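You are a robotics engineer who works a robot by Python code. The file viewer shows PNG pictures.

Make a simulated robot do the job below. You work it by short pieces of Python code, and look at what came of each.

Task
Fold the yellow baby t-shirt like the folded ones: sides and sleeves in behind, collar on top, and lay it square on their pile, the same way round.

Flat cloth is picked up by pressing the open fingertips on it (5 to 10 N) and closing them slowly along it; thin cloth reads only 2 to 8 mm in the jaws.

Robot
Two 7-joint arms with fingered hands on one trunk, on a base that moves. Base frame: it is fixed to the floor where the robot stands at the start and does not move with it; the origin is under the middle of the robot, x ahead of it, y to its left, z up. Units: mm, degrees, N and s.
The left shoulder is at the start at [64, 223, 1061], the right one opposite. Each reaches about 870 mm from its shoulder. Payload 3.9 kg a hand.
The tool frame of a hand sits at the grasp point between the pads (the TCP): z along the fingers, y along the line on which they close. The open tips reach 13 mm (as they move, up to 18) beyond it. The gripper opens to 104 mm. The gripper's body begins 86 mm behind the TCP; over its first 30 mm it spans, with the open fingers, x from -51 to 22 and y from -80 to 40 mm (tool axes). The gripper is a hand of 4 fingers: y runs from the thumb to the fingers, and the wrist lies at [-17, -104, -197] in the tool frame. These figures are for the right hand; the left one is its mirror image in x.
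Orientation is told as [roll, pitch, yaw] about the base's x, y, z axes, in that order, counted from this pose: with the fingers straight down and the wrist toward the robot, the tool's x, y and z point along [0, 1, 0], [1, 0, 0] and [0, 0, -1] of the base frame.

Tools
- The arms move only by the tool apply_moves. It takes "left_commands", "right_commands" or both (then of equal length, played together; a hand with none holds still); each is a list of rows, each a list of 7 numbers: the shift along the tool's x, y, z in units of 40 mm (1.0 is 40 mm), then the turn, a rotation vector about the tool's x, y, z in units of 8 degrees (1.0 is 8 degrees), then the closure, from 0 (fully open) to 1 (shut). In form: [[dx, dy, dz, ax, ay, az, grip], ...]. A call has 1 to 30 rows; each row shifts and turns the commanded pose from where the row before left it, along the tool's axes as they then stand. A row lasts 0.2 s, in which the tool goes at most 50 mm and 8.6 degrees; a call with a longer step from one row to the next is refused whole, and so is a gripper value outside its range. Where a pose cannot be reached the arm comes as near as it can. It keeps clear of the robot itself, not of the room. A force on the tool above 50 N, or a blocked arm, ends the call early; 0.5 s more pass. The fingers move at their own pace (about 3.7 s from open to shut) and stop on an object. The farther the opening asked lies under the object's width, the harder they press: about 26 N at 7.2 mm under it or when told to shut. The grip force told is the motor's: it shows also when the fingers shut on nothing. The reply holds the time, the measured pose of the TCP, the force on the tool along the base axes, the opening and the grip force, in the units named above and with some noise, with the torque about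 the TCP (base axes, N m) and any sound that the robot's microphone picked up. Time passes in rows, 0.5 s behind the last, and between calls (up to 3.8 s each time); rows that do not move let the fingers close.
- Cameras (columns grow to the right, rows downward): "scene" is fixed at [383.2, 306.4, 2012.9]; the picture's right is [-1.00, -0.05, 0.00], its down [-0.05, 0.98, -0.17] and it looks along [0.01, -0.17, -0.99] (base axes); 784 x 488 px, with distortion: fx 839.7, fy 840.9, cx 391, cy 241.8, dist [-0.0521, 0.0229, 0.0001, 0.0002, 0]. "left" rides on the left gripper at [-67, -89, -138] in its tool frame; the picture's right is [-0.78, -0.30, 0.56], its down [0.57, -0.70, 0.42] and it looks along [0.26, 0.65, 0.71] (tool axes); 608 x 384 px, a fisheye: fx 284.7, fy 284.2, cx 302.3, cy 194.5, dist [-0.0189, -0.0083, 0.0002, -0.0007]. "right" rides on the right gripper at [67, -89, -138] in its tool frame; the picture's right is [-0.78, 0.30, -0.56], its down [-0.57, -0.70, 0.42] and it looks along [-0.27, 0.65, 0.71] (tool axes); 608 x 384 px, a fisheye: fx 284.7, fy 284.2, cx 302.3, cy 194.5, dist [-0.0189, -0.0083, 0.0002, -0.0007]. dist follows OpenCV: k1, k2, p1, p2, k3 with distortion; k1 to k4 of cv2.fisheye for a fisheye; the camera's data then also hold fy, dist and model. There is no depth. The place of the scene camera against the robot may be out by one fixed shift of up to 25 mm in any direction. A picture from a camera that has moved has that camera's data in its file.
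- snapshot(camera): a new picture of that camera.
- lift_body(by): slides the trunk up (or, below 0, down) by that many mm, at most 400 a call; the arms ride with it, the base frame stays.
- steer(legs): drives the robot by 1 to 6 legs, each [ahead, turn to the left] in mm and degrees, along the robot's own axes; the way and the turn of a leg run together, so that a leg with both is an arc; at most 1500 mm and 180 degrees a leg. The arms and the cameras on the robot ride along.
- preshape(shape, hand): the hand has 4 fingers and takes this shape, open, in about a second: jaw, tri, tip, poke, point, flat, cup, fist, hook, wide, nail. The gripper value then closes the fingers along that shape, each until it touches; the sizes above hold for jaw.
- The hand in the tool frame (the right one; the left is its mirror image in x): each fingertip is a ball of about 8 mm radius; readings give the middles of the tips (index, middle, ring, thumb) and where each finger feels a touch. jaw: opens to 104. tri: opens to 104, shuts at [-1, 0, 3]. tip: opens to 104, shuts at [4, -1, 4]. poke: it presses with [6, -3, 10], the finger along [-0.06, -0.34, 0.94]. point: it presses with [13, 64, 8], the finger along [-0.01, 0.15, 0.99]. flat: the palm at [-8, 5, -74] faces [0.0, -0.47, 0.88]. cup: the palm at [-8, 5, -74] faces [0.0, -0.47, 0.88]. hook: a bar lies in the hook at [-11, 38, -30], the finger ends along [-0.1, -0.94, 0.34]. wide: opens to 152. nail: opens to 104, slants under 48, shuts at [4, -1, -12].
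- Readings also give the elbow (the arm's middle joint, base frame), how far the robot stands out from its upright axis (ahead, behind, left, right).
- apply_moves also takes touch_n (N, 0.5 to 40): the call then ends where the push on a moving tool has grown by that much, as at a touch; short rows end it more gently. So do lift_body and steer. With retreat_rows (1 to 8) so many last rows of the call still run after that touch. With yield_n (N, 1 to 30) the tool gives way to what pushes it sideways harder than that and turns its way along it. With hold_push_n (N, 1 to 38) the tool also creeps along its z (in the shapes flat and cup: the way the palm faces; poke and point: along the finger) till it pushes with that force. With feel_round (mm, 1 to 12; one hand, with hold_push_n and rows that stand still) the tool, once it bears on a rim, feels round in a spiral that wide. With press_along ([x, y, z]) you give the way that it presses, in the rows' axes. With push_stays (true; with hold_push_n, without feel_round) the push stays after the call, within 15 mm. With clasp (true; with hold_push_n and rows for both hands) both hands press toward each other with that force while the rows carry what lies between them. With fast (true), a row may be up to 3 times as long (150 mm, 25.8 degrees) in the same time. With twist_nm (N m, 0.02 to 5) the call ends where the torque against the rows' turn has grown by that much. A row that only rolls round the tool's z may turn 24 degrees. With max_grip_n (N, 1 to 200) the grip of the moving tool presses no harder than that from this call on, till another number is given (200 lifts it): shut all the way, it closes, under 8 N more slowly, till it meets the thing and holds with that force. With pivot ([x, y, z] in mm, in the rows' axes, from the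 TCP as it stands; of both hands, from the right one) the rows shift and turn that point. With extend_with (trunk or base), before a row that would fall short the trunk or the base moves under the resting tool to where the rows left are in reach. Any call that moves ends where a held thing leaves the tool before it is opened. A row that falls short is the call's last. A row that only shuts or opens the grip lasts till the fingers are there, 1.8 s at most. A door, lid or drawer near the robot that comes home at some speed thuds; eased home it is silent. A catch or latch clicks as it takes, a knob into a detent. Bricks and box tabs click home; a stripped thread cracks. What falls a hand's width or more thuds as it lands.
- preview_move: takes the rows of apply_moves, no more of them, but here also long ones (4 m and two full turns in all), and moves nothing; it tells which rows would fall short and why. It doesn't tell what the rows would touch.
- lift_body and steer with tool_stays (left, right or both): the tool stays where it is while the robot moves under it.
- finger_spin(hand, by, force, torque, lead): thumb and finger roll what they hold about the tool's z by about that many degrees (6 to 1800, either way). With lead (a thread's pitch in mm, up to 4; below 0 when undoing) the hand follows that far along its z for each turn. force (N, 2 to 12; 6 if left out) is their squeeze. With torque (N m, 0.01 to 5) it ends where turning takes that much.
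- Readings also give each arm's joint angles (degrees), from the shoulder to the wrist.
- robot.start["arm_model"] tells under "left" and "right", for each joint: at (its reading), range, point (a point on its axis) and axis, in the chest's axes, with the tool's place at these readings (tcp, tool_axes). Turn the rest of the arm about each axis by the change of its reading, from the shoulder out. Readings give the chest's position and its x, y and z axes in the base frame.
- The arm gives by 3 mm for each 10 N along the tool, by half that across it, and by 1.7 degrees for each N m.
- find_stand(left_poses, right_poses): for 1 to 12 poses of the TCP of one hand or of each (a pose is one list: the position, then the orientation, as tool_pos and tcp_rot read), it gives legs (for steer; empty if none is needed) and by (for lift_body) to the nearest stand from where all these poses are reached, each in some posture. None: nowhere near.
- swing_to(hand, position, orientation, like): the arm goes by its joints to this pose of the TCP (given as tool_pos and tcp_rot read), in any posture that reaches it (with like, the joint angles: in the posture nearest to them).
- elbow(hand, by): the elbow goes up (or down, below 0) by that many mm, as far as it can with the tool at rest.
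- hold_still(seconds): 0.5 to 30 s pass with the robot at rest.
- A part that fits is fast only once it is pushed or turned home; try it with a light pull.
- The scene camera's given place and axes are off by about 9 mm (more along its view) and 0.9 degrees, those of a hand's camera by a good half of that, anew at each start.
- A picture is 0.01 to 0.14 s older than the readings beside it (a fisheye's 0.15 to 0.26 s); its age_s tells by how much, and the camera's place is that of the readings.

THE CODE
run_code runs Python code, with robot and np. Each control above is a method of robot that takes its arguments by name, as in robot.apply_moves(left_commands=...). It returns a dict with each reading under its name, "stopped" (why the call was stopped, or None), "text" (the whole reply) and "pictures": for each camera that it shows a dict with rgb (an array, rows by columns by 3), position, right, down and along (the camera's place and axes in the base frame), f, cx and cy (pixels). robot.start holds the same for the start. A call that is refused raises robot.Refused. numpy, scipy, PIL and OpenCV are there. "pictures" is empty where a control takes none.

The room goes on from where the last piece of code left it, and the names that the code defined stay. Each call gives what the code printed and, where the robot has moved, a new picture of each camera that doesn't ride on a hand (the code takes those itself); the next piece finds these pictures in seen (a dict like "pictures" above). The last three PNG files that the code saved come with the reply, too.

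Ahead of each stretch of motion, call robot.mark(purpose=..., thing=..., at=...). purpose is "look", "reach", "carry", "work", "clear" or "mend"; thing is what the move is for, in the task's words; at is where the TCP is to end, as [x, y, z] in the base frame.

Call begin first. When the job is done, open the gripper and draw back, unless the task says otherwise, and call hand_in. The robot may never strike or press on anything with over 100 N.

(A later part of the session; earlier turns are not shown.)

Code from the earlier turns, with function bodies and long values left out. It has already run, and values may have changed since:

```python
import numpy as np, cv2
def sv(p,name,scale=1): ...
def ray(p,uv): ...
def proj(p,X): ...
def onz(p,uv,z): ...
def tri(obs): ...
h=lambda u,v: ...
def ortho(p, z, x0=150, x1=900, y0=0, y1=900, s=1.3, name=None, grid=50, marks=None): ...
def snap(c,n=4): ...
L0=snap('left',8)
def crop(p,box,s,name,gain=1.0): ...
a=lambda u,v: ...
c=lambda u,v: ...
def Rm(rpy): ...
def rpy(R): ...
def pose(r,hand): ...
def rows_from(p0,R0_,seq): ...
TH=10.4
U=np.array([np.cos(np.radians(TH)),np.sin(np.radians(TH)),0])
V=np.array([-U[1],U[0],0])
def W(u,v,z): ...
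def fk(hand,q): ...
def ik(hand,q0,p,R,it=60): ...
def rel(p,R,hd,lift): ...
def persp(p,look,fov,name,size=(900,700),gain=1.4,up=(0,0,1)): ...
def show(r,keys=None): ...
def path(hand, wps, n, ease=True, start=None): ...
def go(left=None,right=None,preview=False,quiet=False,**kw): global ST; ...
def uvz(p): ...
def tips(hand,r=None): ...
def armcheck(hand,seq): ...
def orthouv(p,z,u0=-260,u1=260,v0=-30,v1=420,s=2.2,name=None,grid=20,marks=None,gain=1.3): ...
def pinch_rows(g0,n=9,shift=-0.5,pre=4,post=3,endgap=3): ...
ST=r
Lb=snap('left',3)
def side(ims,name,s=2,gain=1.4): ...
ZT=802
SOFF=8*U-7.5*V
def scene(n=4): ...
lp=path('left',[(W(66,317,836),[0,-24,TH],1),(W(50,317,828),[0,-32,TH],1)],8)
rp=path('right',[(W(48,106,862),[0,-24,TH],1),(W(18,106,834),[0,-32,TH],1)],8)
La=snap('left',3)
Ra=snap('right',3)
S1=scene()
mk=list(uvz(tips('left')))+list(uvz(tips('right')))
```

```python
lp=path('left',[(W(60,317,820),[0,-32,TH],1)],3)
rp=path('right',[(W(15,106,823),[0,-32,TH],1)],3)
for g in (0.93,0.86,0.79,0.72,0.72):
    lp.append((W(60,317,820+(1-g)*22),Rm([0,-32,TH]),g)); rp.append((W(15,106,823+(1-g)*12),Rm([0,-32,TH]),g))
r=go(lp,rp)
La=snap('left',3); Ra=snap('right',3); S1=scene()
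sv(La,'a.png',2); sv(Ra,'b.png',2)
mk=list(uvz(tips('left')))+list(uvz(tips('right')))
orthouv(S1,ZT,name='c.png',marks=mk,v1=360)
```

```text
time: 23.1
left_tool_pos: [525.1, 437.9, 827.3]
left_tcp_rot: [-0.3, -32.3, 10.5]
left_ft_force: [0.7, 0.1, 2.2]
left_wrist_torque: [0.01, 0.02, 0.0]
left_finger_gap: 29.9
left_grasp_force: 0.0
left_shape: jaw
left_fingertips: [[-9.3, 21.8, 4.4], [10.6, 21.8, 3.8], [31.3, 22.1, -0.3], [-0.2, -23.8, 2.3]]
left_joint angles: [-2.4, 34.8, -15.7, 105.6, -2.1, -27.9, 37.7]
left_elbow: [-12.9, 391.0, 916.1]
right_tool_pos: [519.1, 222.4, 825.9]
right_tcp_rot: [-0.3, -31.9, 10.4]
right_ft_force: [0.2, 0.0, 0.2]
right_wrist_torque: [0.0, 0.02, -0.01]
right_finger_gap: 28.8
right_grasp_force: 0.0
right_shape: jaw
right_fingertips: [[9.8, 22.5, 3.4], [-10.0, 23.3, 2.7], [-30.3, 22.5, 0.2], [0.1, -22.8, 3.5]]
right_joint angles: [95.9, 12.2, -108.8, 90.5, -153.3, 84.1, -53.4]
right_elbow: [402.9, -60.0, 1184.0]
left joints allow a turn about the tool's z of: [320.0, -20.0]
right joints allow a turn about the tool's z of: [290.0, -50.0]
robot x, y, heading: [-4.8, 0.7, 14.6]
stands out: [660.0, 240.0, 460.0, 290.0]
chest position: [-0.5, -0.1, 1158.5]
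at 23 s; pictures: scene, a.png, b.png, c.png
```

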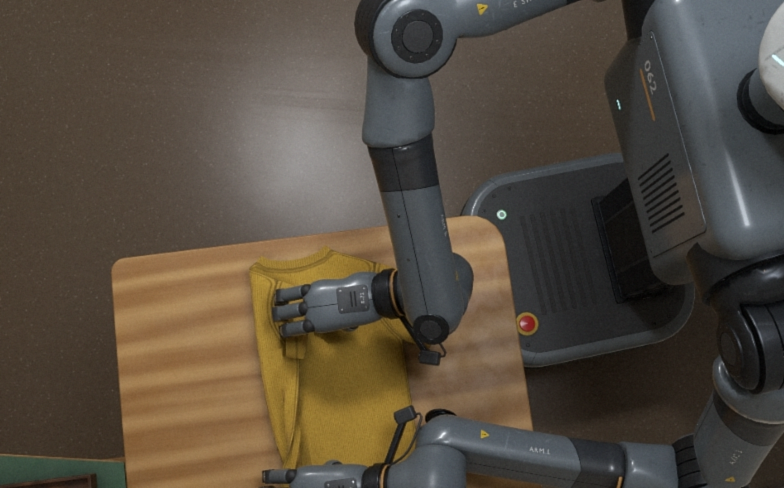

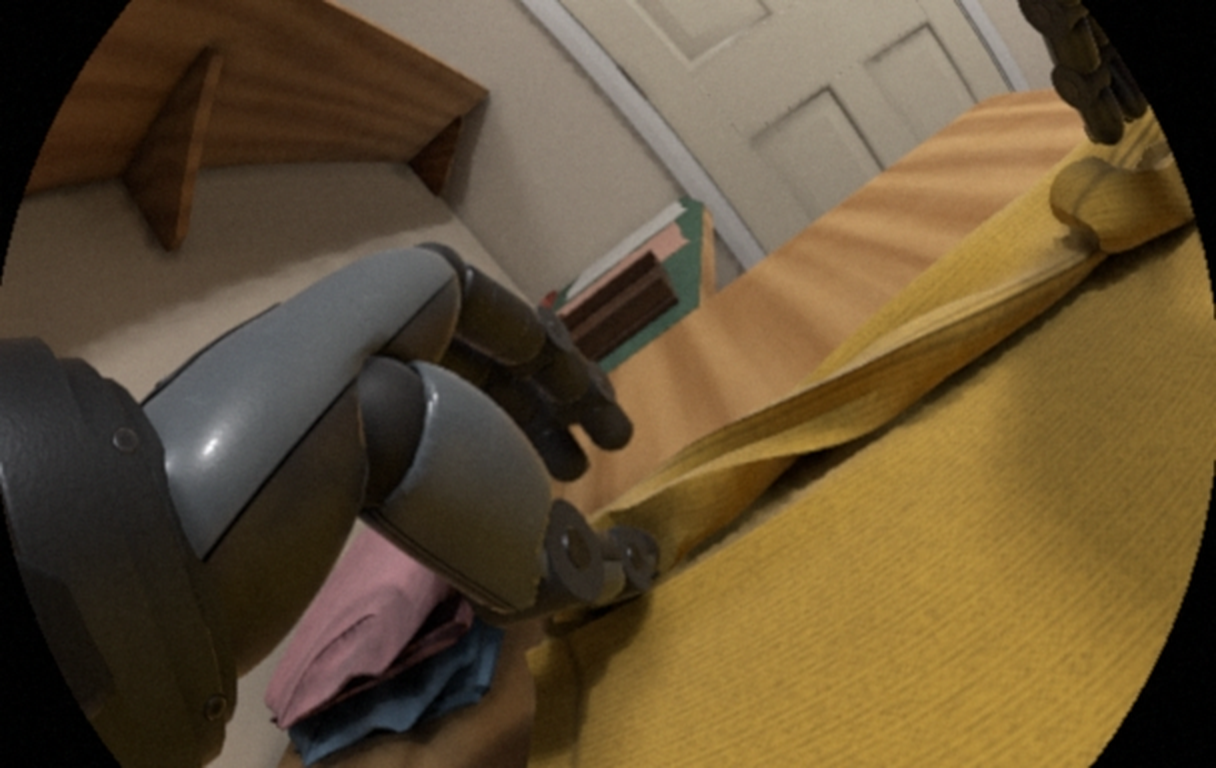

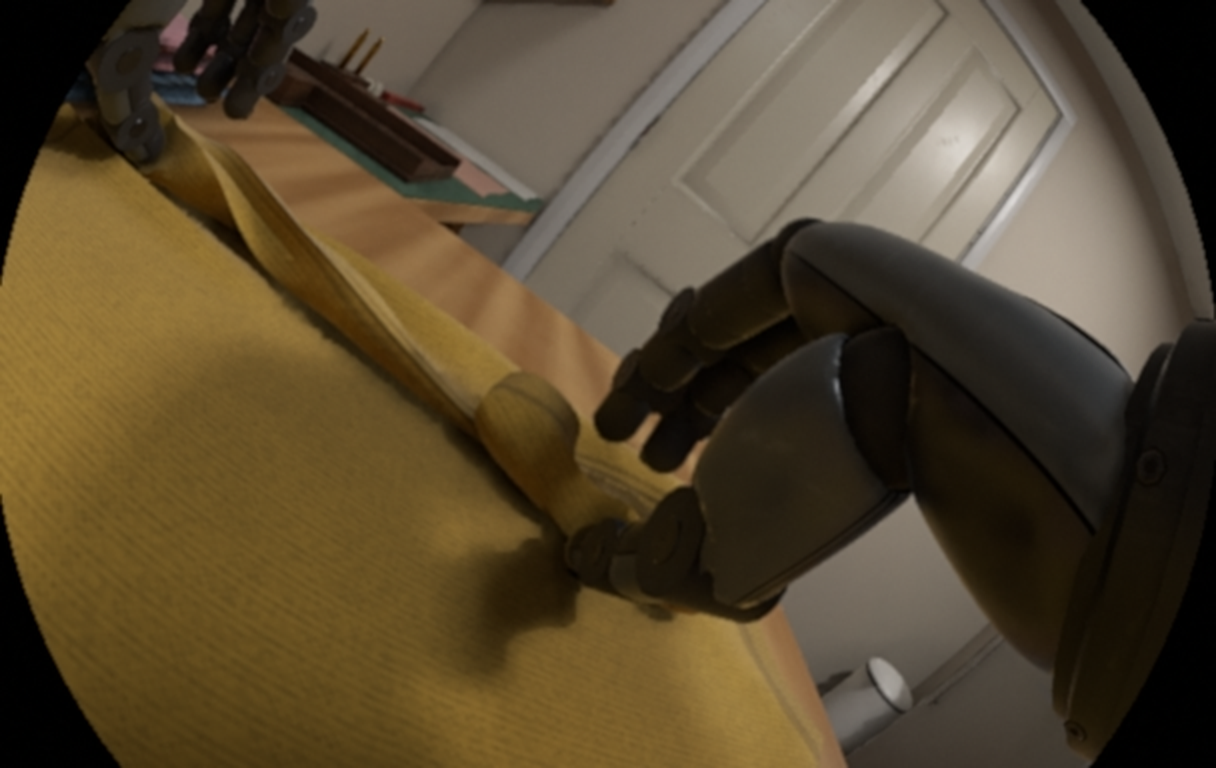

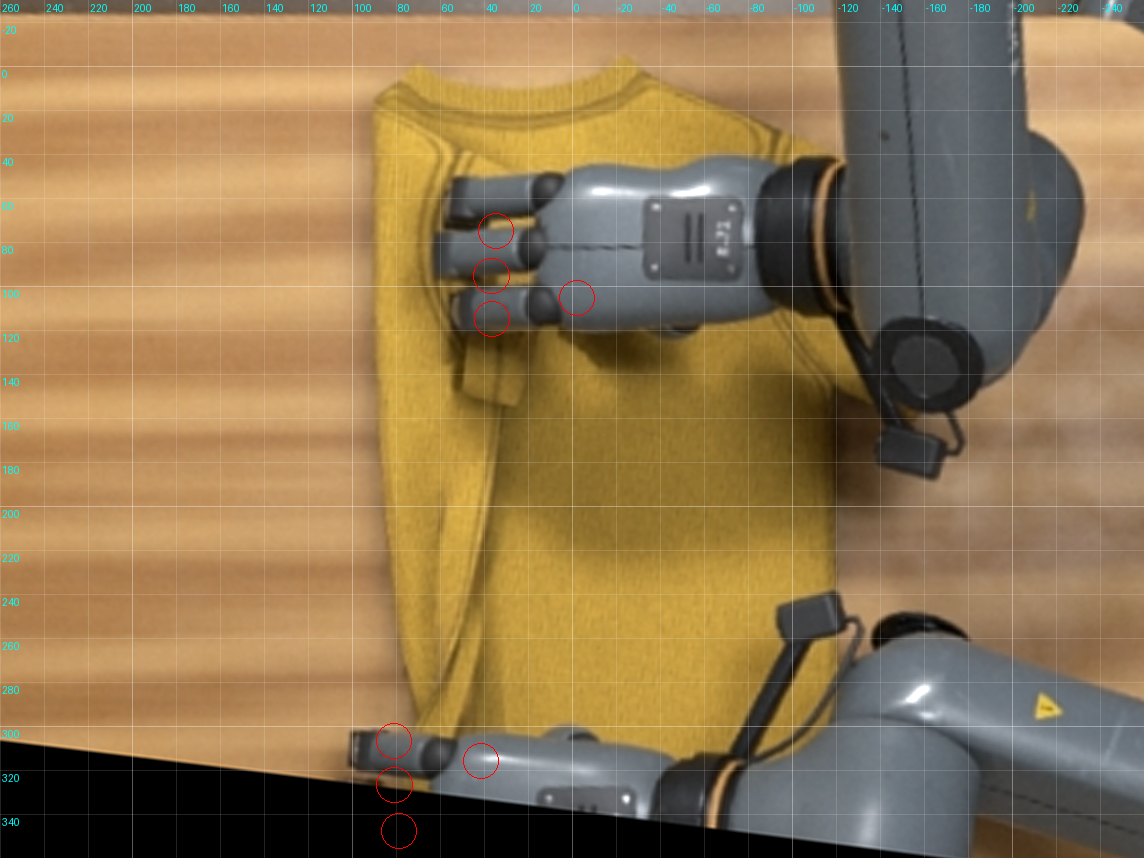

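```python
robot.mark(purpose='reach',thing='near side and sleeve of the yellow baby t-shirt',at=[float(x) for x in W(-160,106,815)])
lp=path('left',[(W(48,317,858),[0,-26,TH],.72),(W(-20,318,885),[0,-12,TH],.76)],7)
rp=path('right',[(W(0,106,858),[0,-26,TH],.72),(W(-70,106,885),[0,-12,TH],.72)],7)
r=go(lp,rp)
La=snap('left',4); Ra=snap('right',4); S1=scene()
sv(La,'a.png',2); sv(Ra,'b.png',2)
orthouv(S1,ZT,name='c.png',v1=360)
```

```text
time: 25.0
left_tool_pos: [445.8, 425.3, 884.0]
left_tcp_rot: [-0.1, -11.9, 10.7]
left_ft_force: [0.1, -0.3, 0.1]
left_wrist_torque: [0.04, 0.04, 0.03]
left_finger_gap: 25.9
left_grasp_force: 0.0
left_shape: jaw
left_fingertips: [[-9.1, 20.0, 3.4], [10.6, 21.4, 4.3], [30.7, 20.4, -0.5], [-0.5, -20.9, 3.5]]
left_joint angles: [-4.1, 56.4, -11.8, 128.0, 25.7, -58.0, 38.6]
left_elbow: [-37.9, 465.9, 991.1]
right_tool_pos: [435.1, 208.1, 885.2]
right_tcp_rot: [0.1, -12.2, 10.6]
right_ft_force: [-0.2, 0.1, -0.1]
right_wrist_torque: [-0.01, -0.04, -0.03]
right_finger_gap: 28.8
right_grasp_force: 0.2
right_shape: jaw
right_fingertips: [[9.8, 22.5, 3.4], [-10.0, 23.3, 2.7], [-30.3, 22.5, 0.2], [0.1, -22.8, 3.5]]
right_joint angles: [105.7, 23.0, -99.6, 104.1, -127.9, 79.0, -61.8]
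right_elbow: [407.0, -93.9, 1253.0]
left joints allow a turn about the tool's z of: [220.0, -40.0]
right joints allow a turn about the tool's z of: [300.0, -90.0]
robot x, y, heading: [-4.8, 0.7, 14.6]
stands out: [590.0, 240.0, 540.0, 290.0]
chest position: [-0.3, -0.0, 1157.4]
at 25 s; pictures: scene, a.png, b.png, c.png
```

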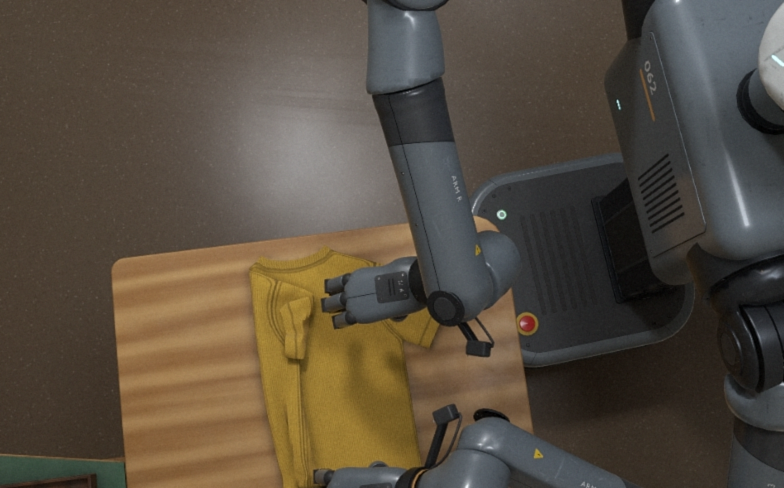

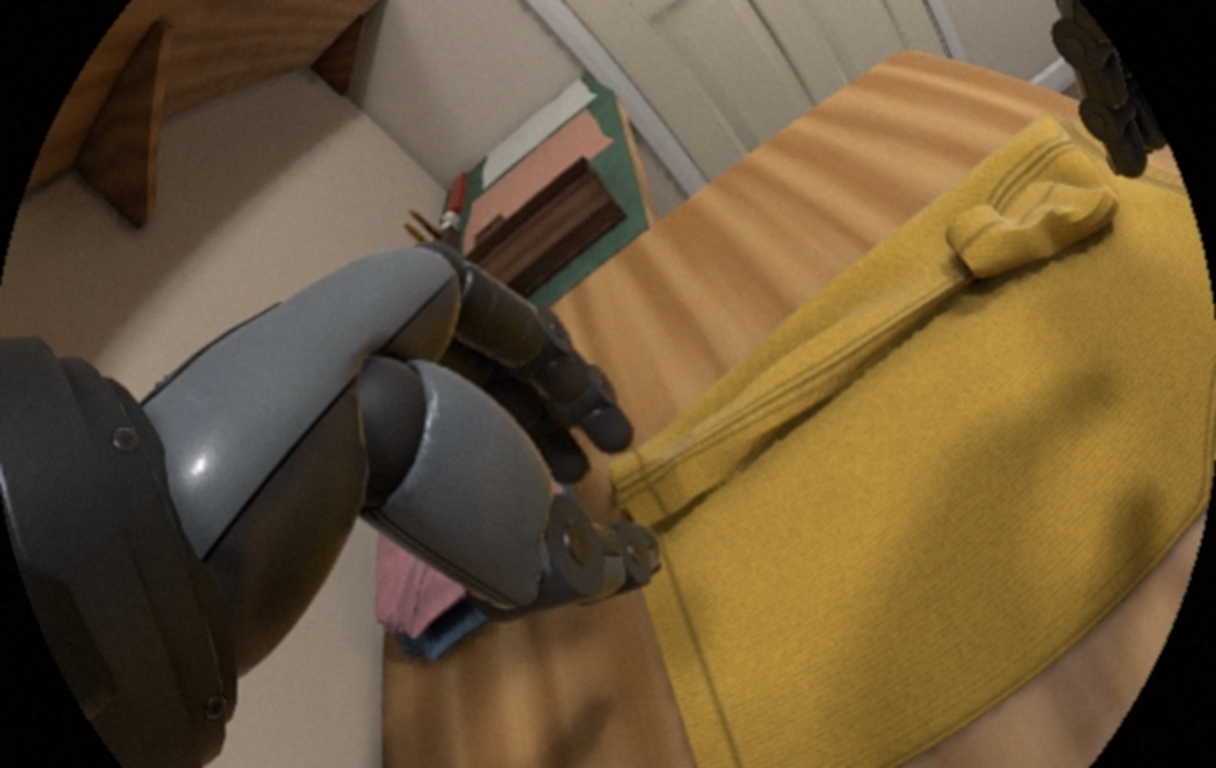

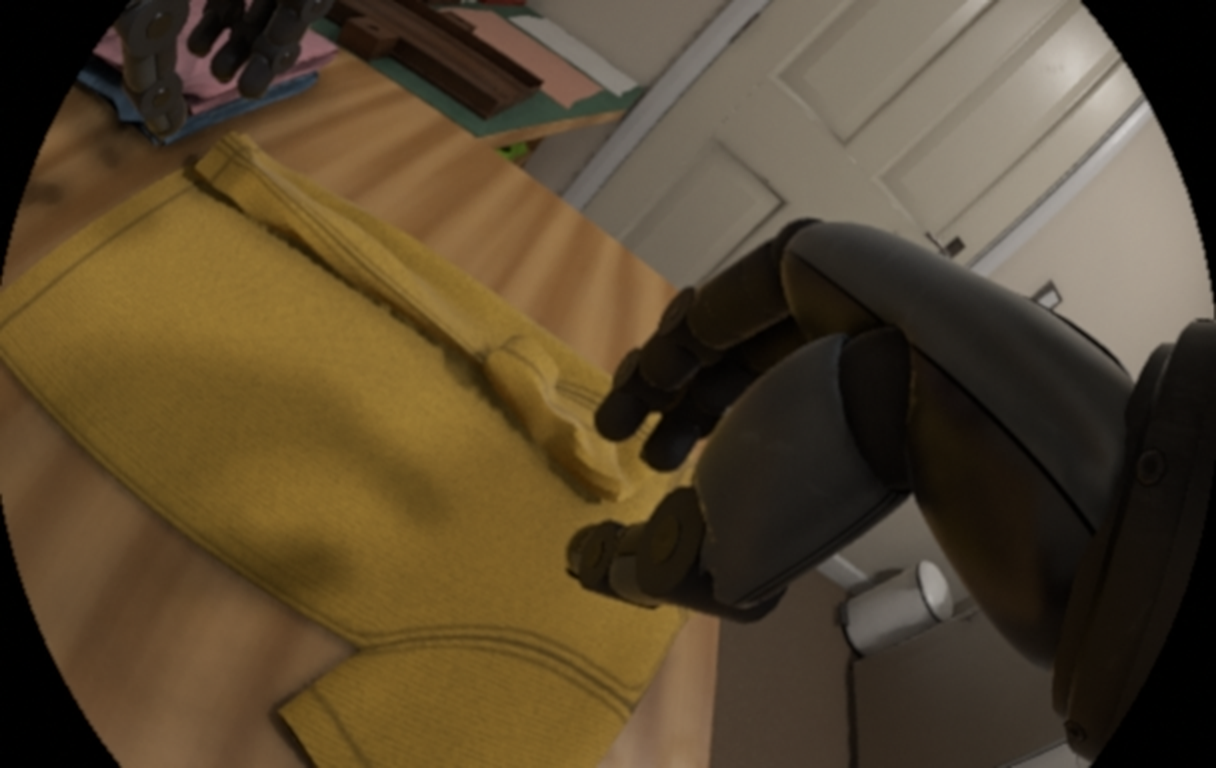

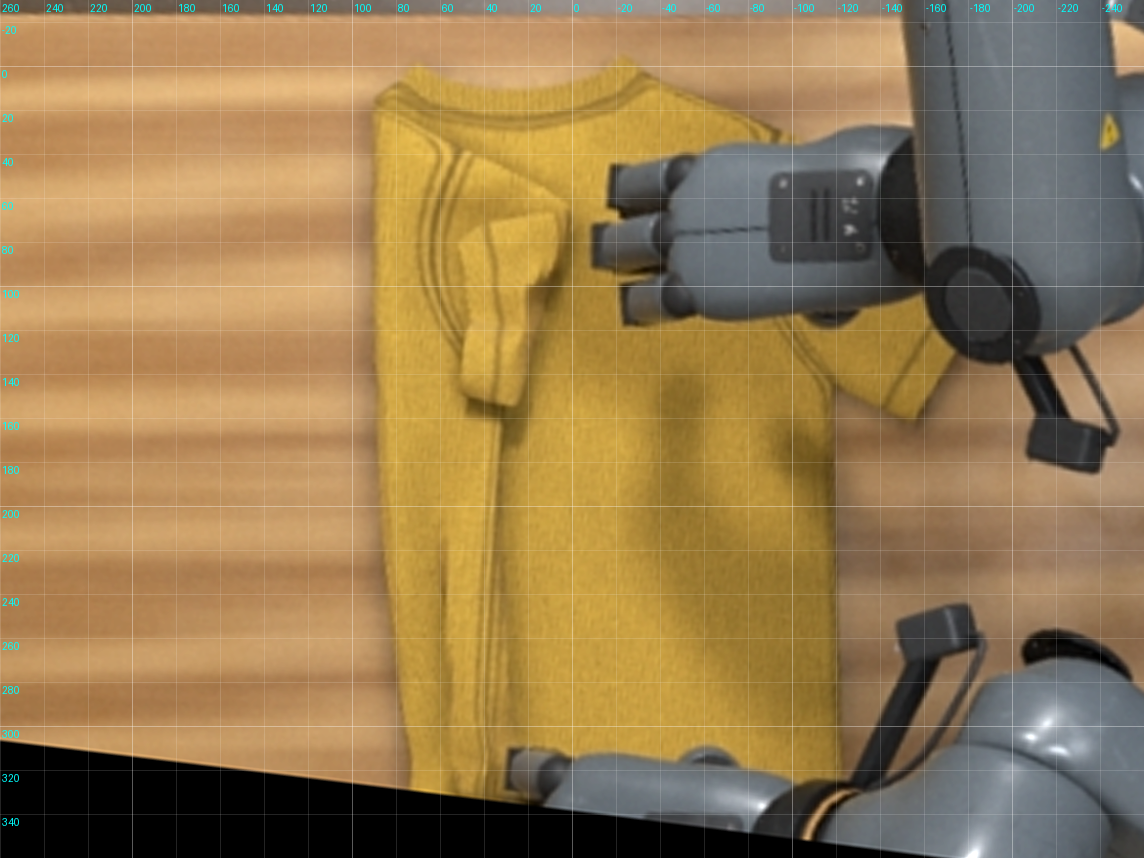

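```python
La=snap('left',8); Ra=snap('right',8)
crop(La,(280,170,440,300),7,'a.png',1.4)
crop(Ra,(60,40,340,270),4.5,'b.png',1.5)
orthouv(La,ZT+4,u0=-160,u1=140,v0=0,v1=400,s=2.6,name='c.png')
for k,o in {'bracket bottom':[(L0,h(175,237)),(La,h(141,228))],'bracket tip':[(L0,h(195,27)),(La,h(163,18))],'bracket root':[(L0,h(90,185)),(La,h(75,168))],'b2 root':[(L0,h(229,82)),(La,h(310,67))]}.items():
    print(k,*tri(o))
```

```text
bracket bottom [ 692.   719.8 1118.3] [1.2, 1.2]
bracket tip [ 725.5  576.  1214.1] [0.4, 0.4]
bracket root [ 695.7  727.9 1218. ] [1.2, 1.2]
b2 root [1431.9  866.3 1216. ] [0.5, 0.5]
at 25 s; pictures: a.png, b.png, c.png
```

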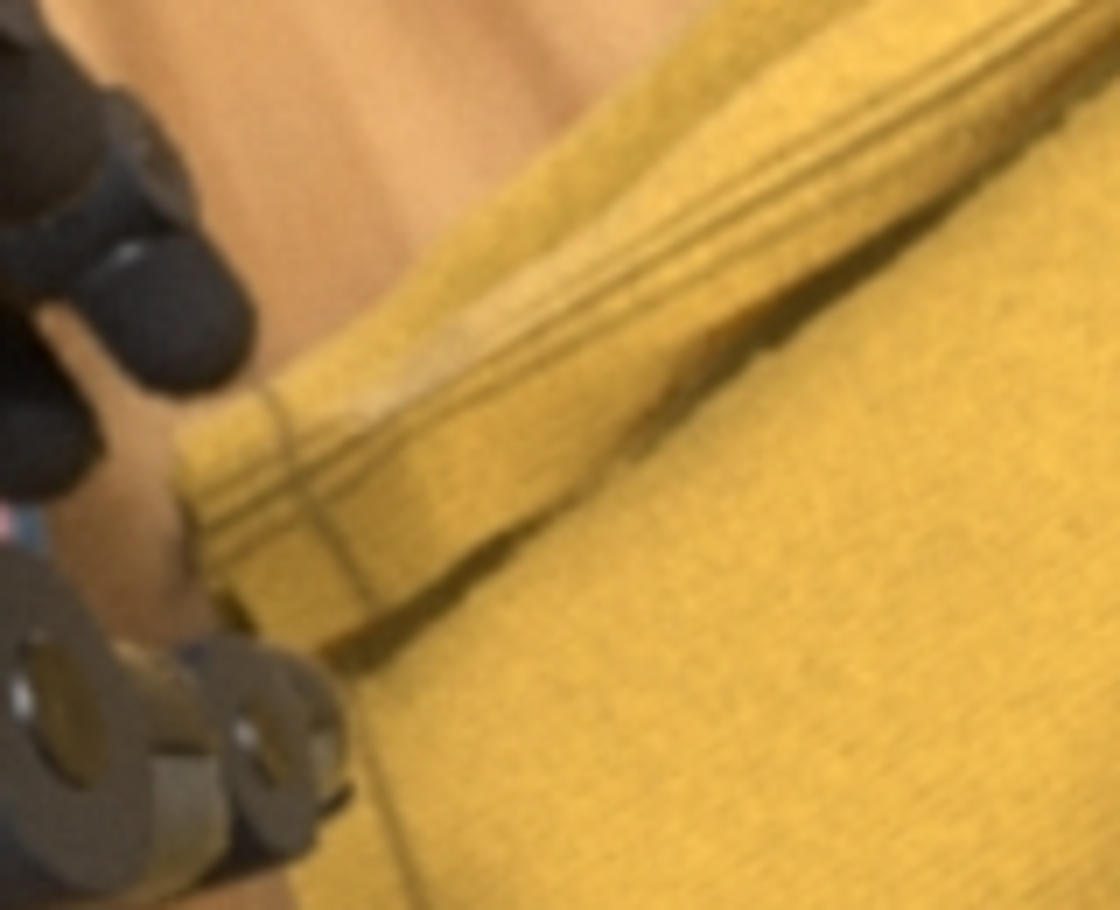

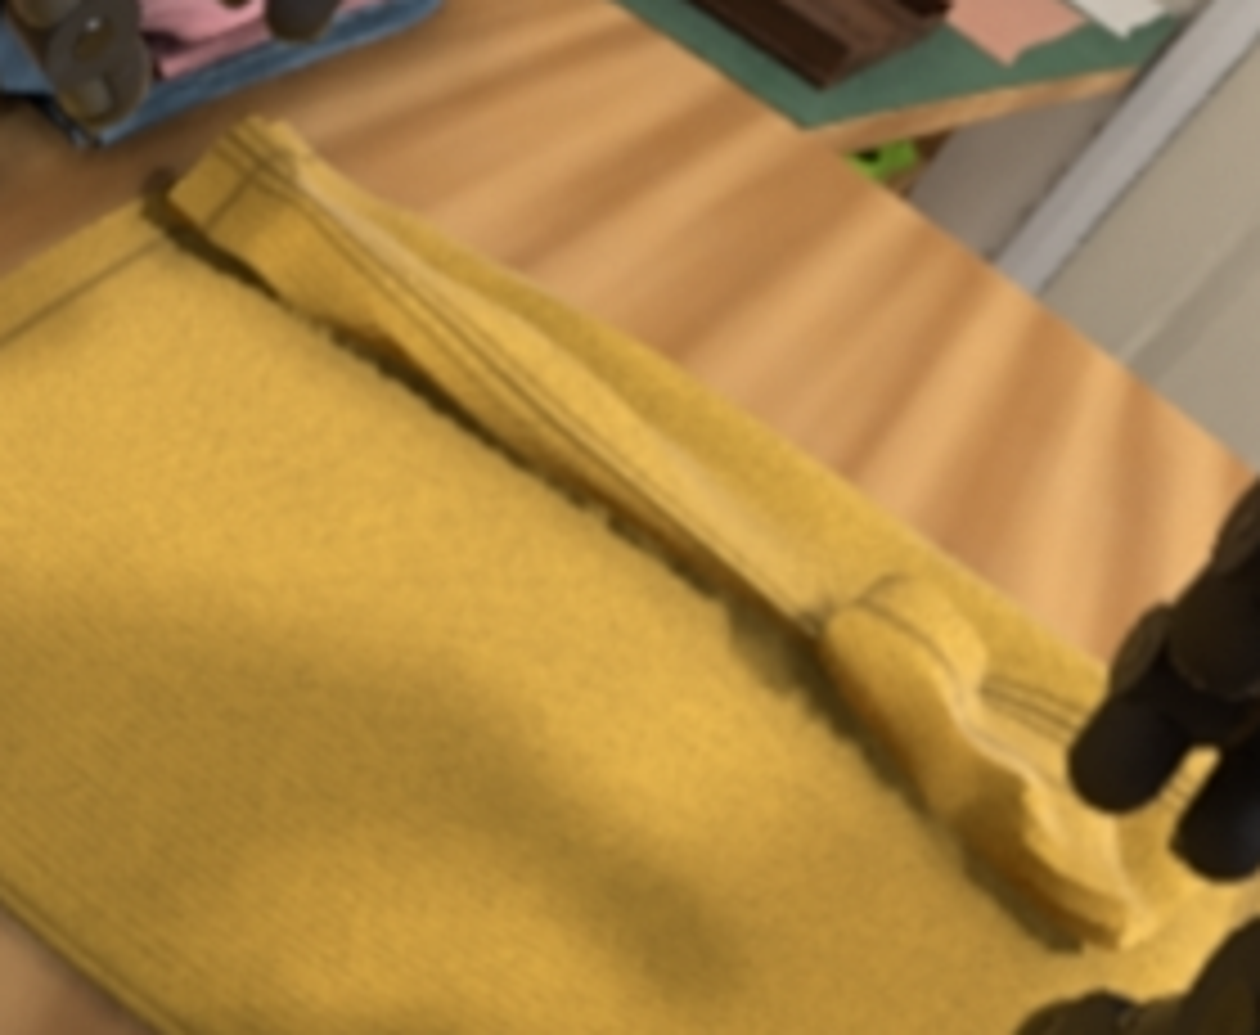

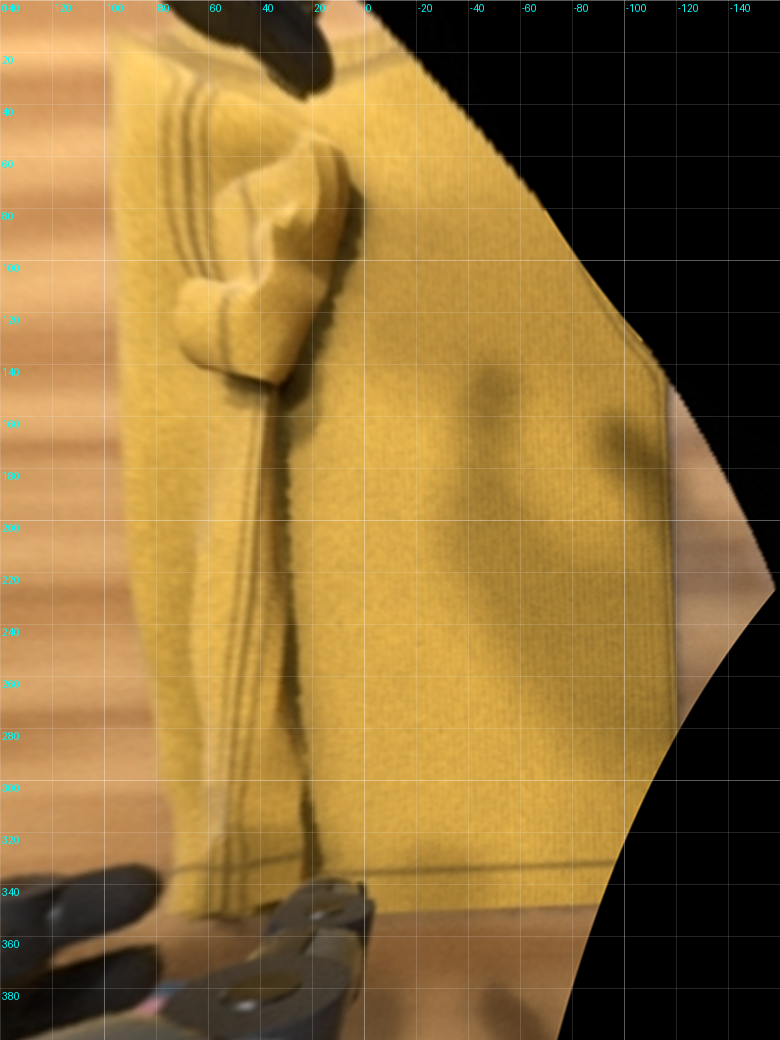

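```python
lp=path('left',[(W(-85,318,868),[0,-3,TH],.78),(W(-103,318,836),[0,0,TH],.78)],7)
rp=path('right',[(W(-148,104,868),[0,-3,TH],.76),(W(-167,104,836),[0,0,TH],.76)],7)
go(lp,rp,preview=True); armcheck('left',lp[::2]); armcheck('right',rp[::2])
print(uvz(np.array(ST['left_elbow'])))
```

```text
every row is in reach
left_commands max step 17.655194543925067 2.4535721901148757
right_commands max step 20.18867192269573 2.397326108457988
0 tcp [433.3 423.  883.5] elbow [-46.3 467.6 995.4] wrist [ 294.   414.2 1057.7] err 0.0 [ -6.   57.4 -10.6 129.9  27.  -59.2  38.6]
1 tcp [400.2 416.8 876.7] elbow [ -67.   469.1 1006.5] wrist [ 274.1  410.6 1060.8] err 0.0 [-11.   59.6  -7.8 134.1  30.2 -62.   38.5]
2 tcp [375.2 412.2 861. ] elbow [ -80.2  468.3 1012.6] wrist [ 262.6  408.6 1053.7] err 0.0 [-14.3  60.7  -7.  135.8  32.1 -63.7  38.1]
3 tcp [364.3 410.2 836. ] elbow [ -86.5  463.9 1009.5] wrist [ 258.6  407.9 1032.6] err 0.0 [-15.8  60.   -9.2 134.7  30.5 -62.6  37.8]
0 tcp [420.9 204.9 884.8] elbow [ 407.2  -93.4 1253.2] wrist [ 286.8  162.3 1058.3] err 0.3 [ 105.7   22.9  -98.9  105.5 -126.6   79.8  -61.3]
1 tcp [383.  196.6 878.3] elbow [ 407.4  -90.8 1249. ] wrist [ 261.6  156.9 1061.5] err 0.0 [ 104.9   22.3  -97.3  108.5 -123.4   81.3  -59.6]
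2 tcp [353.3 190.6 863.2] elbow [ 408.7  -87.2 1237.7] wrist [ 246.   153.8 1055.6] err 0.0 [ 103.    21.   -96.8  109.6 -121.3   81.2  -58.5]
3 tcp [340.  188.1 836. ] elbow [ 409.2  -80.1 1219.7] wrist [ 240.3  152.8 1032.7] err 0.0 [ 100.3   18.7  -98.5  108.4 -122.4   80.   -57. ]
[-488.5  445.4  991.1]
at 25 s; pictures: scene
```

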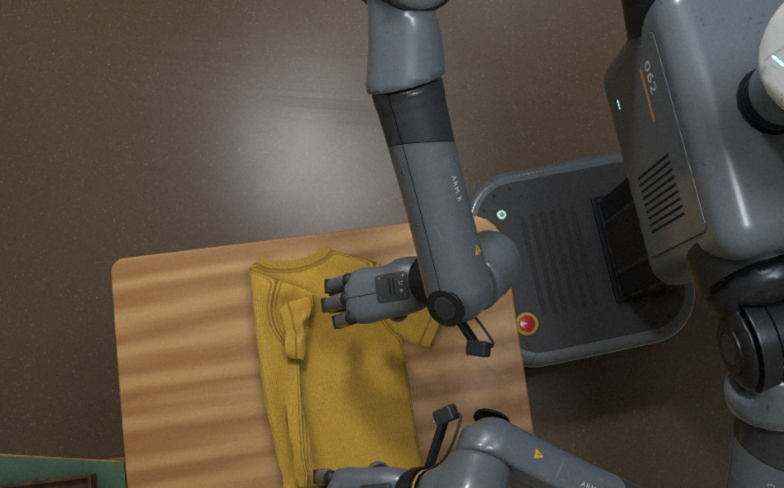

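```python
r=go(lp,rp)
La=snap('left',3); Ra=snap('right',3)
mk=list(uvz(tips('left')))+list(uvz(tips('right')))
print(np.array(mk))
orthouv(La,ZT,u0=-230,u1=100,v0=20,v1=400,s=2.4,name='a.png',marks=mk)
orthouv(Ra,ZT,u0=-230,u1=100,v0=20,v1=400,s=2.4,name='b.png',marks=mk)
```

```text
time: 26.9
left_tool_pos: [364.1, 410.2, 835.6]
left_tcp_rot: [0.2, -0.1, 10.2]
left_ft_force: [-0.1, -0.2, 0.0]
left_wrist_torque: [0.03, -0.02, 0.02]
left_finger_gap: 24.1
left_grasp_force: 0.0
left_shape: jaw
left_fingertips: [[-9.1, 20.0, 3.4], [11.1, 20.7, 4.5], [31.1, 20.2, 0.3], [-0.8, -20.3, 3.1]]
left_joint angles: [-15.9, 59.6, -9.2, 134.7, 30.2, -62.7, 37.3]
left_elbow: [-87.0, 463.0, 1007.9]
right_tool_pos: [339.3, 188.1, 835.5]
right_tcp_rot: [-0.1, 0.1, 10.5]
right_ft_force: [0.0, 0.1, 0.2]
right_wrist_torque: [-0.02, 0.02, 0.0]
right_finger_gap: 25.6
right_grasp_force: 0.0
right_shape: jaw
right_fingertips: [[9.1, 19.9, 4.4], [-11.3, 19.8, 4.1], [-30.9, 20.8, 0.2], [0.0, -21.4, 2.4]]
right_joint angles: [100.6, 18.5, -98.6, 108.4, -122.2, 79.8, -56.9]
right_elbow: [409.0, -79.1, 1221.0]
left joints allow a turn about the tool's z of: [220.0, -70.0]
right joints allow a turn about the tool's z of: [300.0, -100.0]
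robot x, y, heading: [-4.8, 0.7, 14.6]
stands out: [520.0, 240.0, 550.0, 280.0]
chest position: [-0.1, 0.1, 1157.4]
[[ -83.2  308.9  832.2]
 [ -82.4  329.1  831.2]
 [ -82.9  349.1  835.4]
 [-123.5  317.3  832.5]
 [-147.8  113.2  831. ]
 [-147.9   92.8  831.4]
 [-146.8   73.2  835.3]
 [-189.1  104.   833.1]]
at 27 s; pictures: scene, a.png, b.png
```

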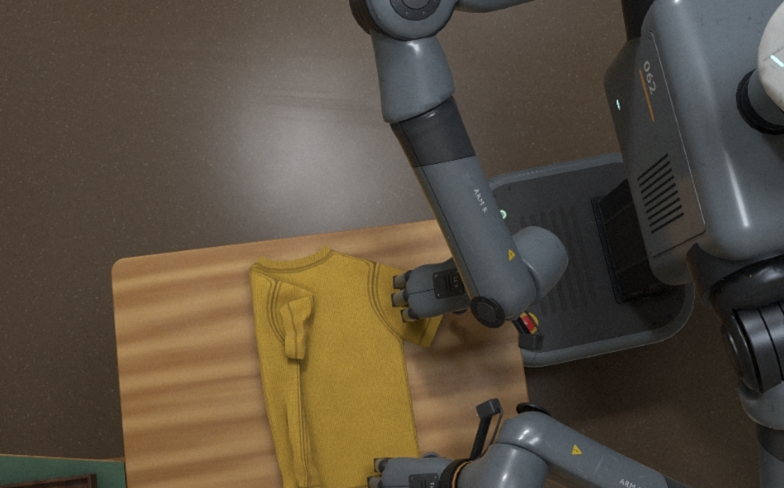

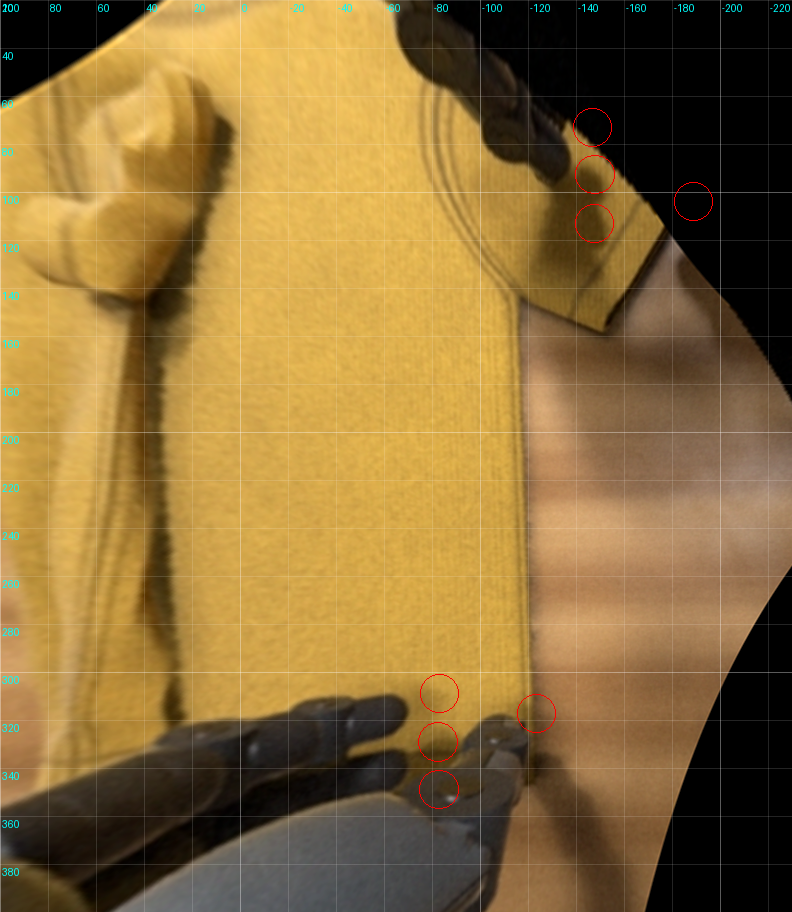

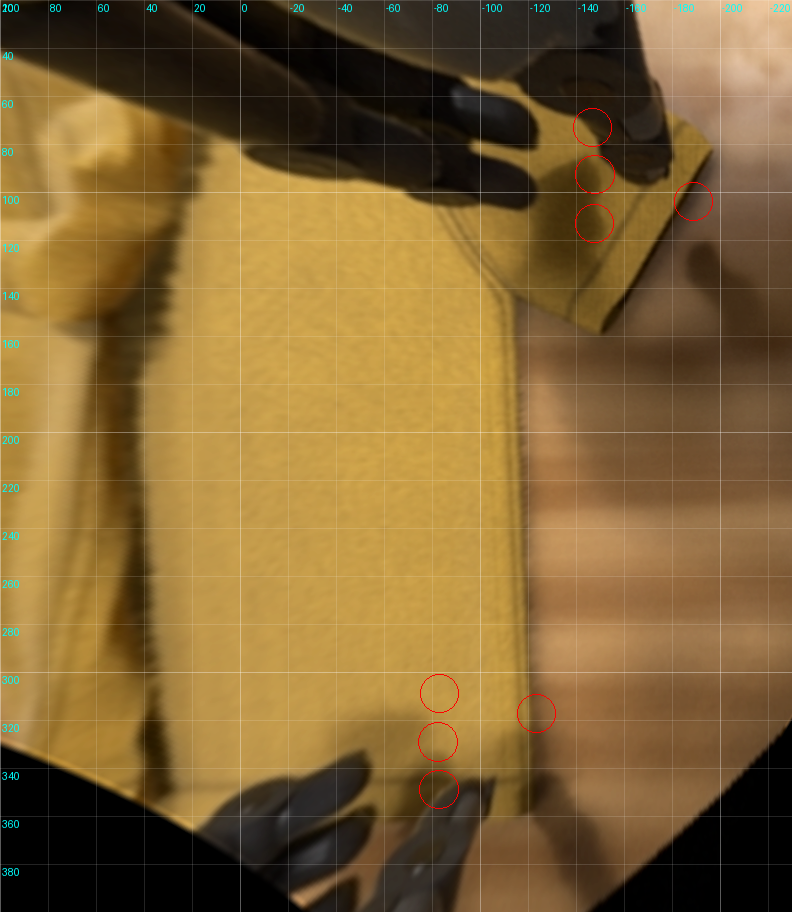

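```python
lp=path('left',[(W(-102,318,810),[0,0,TH],.78)],5,ease=False)
rp=path('right',[(W(-165,103,810),[0,0,TH],.76)],5,ease=False)
r=go(lp,rp,touch_n=2.5,quiet=True); print(r['stopped'],r['left_tool_pos'],r['right_tool_pos'],r['left_ft_force'],r['right_ft_force'])
La=snap('left',1); Ra=snap('right',1)
robot.mark(purpose='work',thing='pinch the near side and sleeve of the yellow baby t-shirt',at=[float(x) for x in W(-165,103,813)])
r=robot.apply_moves(left_commands=pinch_rows(.78,n=7,shift=0),right_commands=pinch_rows(.76,n=7,shift=0),hold_push_n=7); ST=r; GR={'left':1.0,'right':1.0}; show(r)
Lb=snap('left',3); Rb=snap('right',3); S1=scene()
side([La['rgb'][150:384,220:440],Lb['rgb'][150:384,220:440]],'a.png',3.3,1.6)
side([Ra['rgb'][150:384,168:388],Rb['rgb'][150:384,168:388]],'b.png',3.3,1.6)
mk=list(uvz(tips('left')))+list(uvz(tips('right')))
print(np.array(mk)); orthouv(S1,ZT,name='c.png',marks=mk,v1=360)
```

```text
stopped in row 5 (left hand): the force on the tool changed by as much as was asked; the commanded pose now lies on the row's line, as far along as the tool got [365.5, 410.5, 815.3] [341.4, 187.6, 814.1] [0.2, 0.3, 1.2] [0.1, 0.3, 1.3]
time: 33.2
left_tool_pos: [365.8, 409.9, 814.0]
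left_tcp_rot: [-0.1, -0.4, 10.2]
left_ft_force: [0.9, 0.5, 7.6]
left_mean force: [0.82, 0.39, 6.33]
left_wrist_torque: [-0.03, -0.06, 0.01]
left_finger_gap: 1.8
left_grasp_force: 25.7
left_shape: jaw
left_fingertips: [[-7.0, 7.7, 3.3], [10.5, 7.1, 3.2], [29.7, 3.7, 0.3], [-0.1, -3.3, 1.2]]
left_joint angles: [-15.9, 57.8, -11.9, 131.9, 27.3, -59.8, 36.9]
left_elbow: [-86.9, 457.0, 999.1]
right_tool_pos: [341.3, 187.3, 812.4]
right_tcp_rot: [0.2, -0.2, 10.5]
right_ft_force: [0.4, -0.1, 7.5]
right_mean force: [0.61, 0.08, 6.45]
right_wrist_torque: [0.03, -0.1, -0.02]
right_finger_gap: 5.0
right_grasp_force: 25.7
right_shape: jaw
right_fingertips: [[8.7, 10.8, 2.8], [-11.6, 10.6, 3.0], [-30.3, 6.0, -0.2], [0.2, -1.7, 0.4]]
right_joint angles: [98.6, 16.6, -101.0, 106.5, -124.9, 78.6, -55.5]
right_elbow: [407.8, -74.1, 1207.0]
left joints allow a turn about the tool's z of: [220.0, -80.0]
right joints allow a turn about the tool's z of: [300.0, -150.0]
robot x, y, heading: [-4.8, 0.7, 14.6]
stands out: [510.0, 240.0, 540.0, 290.0]
chest position: [-1.4, -0.9, 1157.5]
[[ -93.9  310.4  810.8]
 [ -94.4  327.9  810.8]
 [ -97.8  347.1  813.7]
 [-104.9  317.4  812.8]
 [-155.   111.7  809.7]
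 [-155.2   91.4  809.4]
 [-159.8   72.6  812.5]
 [-167.5  103.1  812. ]]
at 33 s; pictures: scene, a.png, b.png, c.png
```

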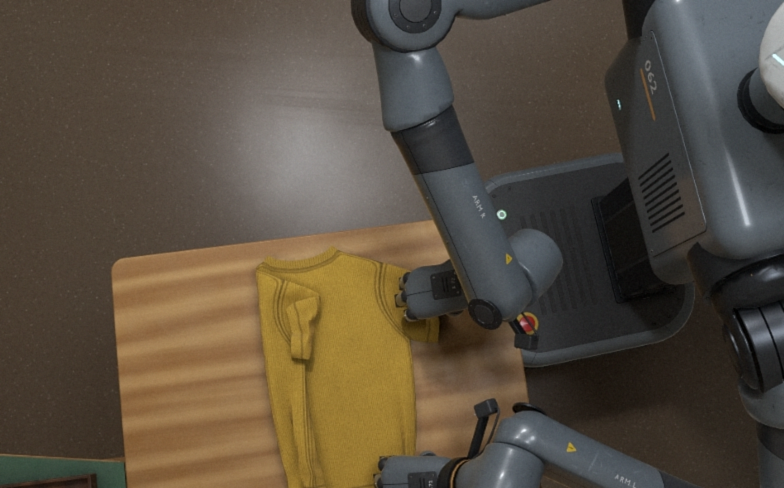

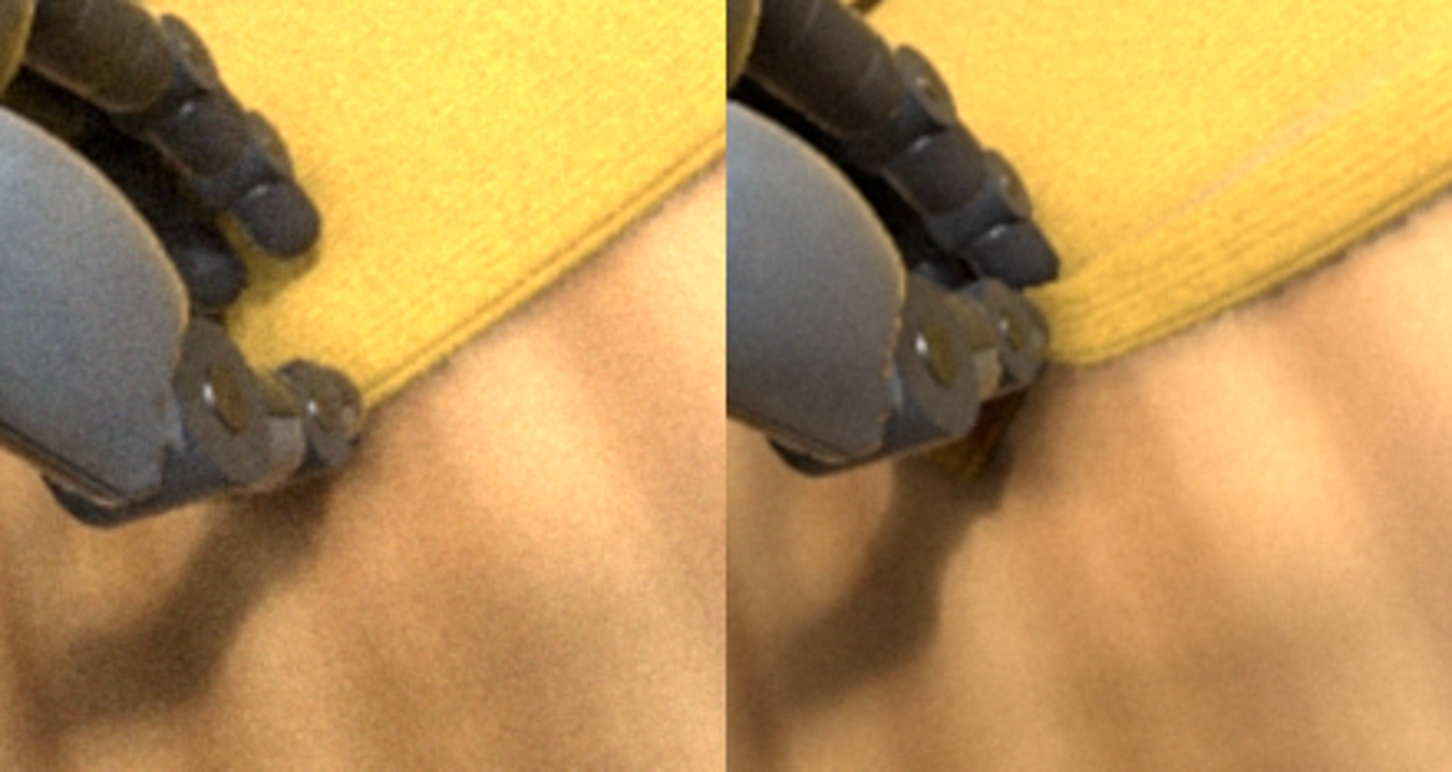

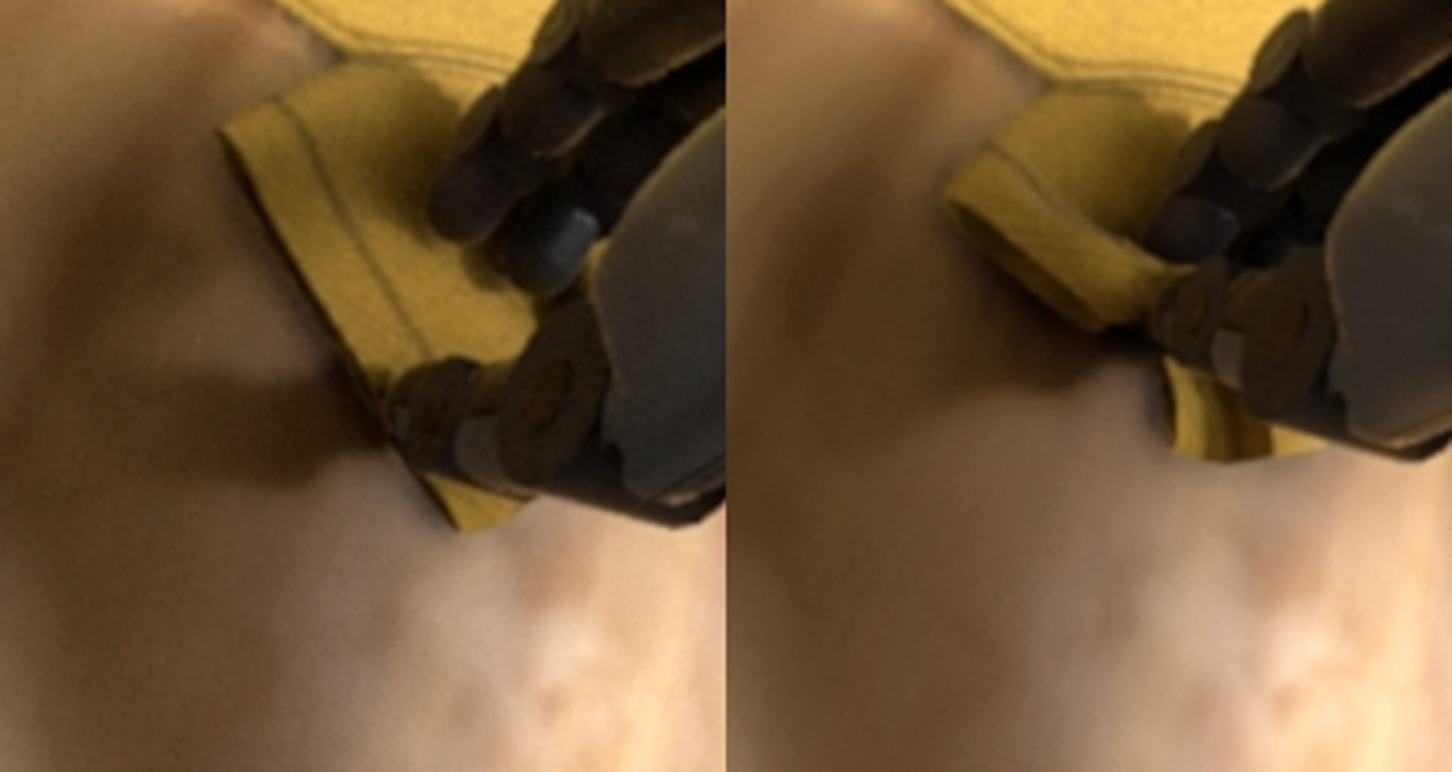

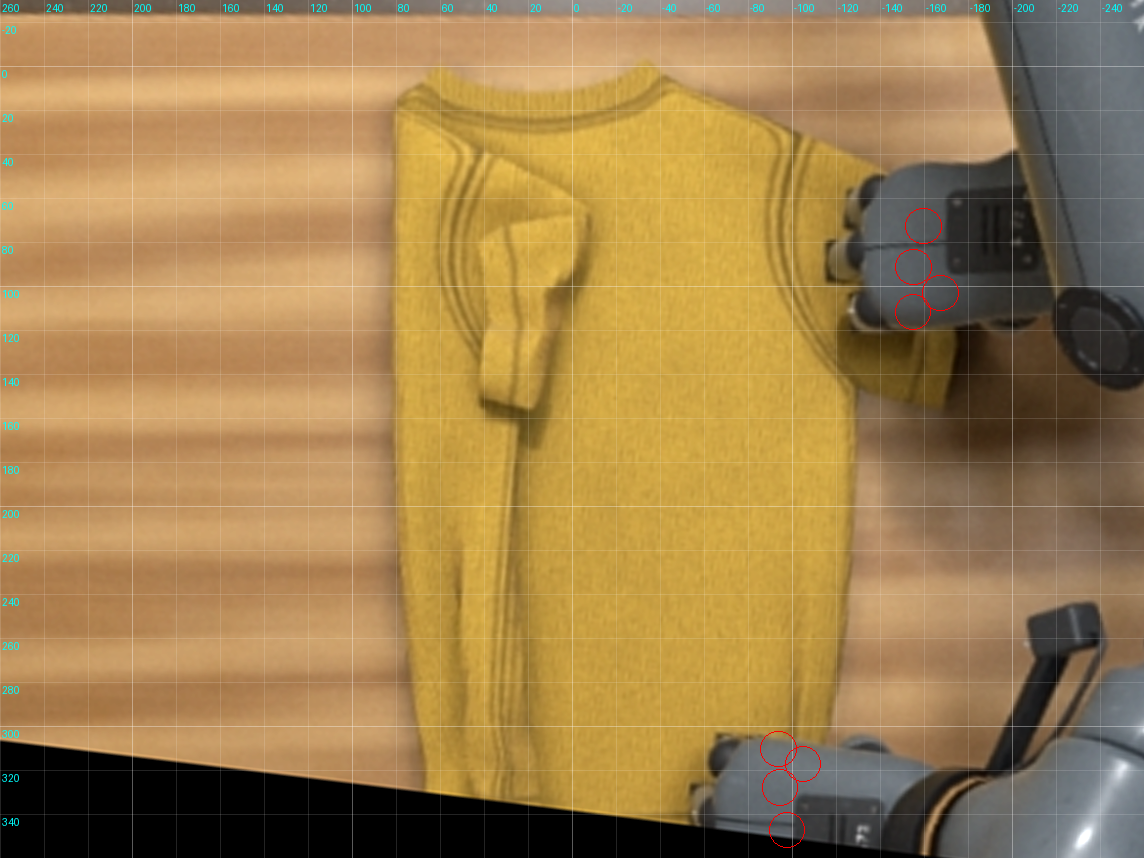

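```python
robot.mark(purpose='work',thing='fold the near side and sleeve of the yellow baby t-shirt in',at=[float(x) for x in W(47,103,840)])
lp=path('left',[(W(-88,318,835),[0,4,TH],1),(W(-58,318,853),[0,11,TH],1)],9)
rp=path('right',[(W(-132,103,862),[0,4,TH],1),(W(-56,103,903),[0,11,TH],1)],9)
r=go(lp,rp,quiet=True); print(r['stopped'],uvz(r['left_tool_pos']),uvz(r['right_tool_pos']),r['left_finger_gap'],r['right_finger_gap'],r['left_elbow'])
La=snap('left',3); Ra=snap('right',3); S1=scene()
sv(La,'a.png',2); sv(Ra,'b.png',2); orthouv(S1,ZT,name='c.png',v1=360)
```

```text
None [-57.5 318.3 848.1] [-55.1 102.1 899.7] 1.4 4.7 [2.0, 484.0, 1010.8]
at 36 s; pictures: scene, a.png, b.png, c.png
```

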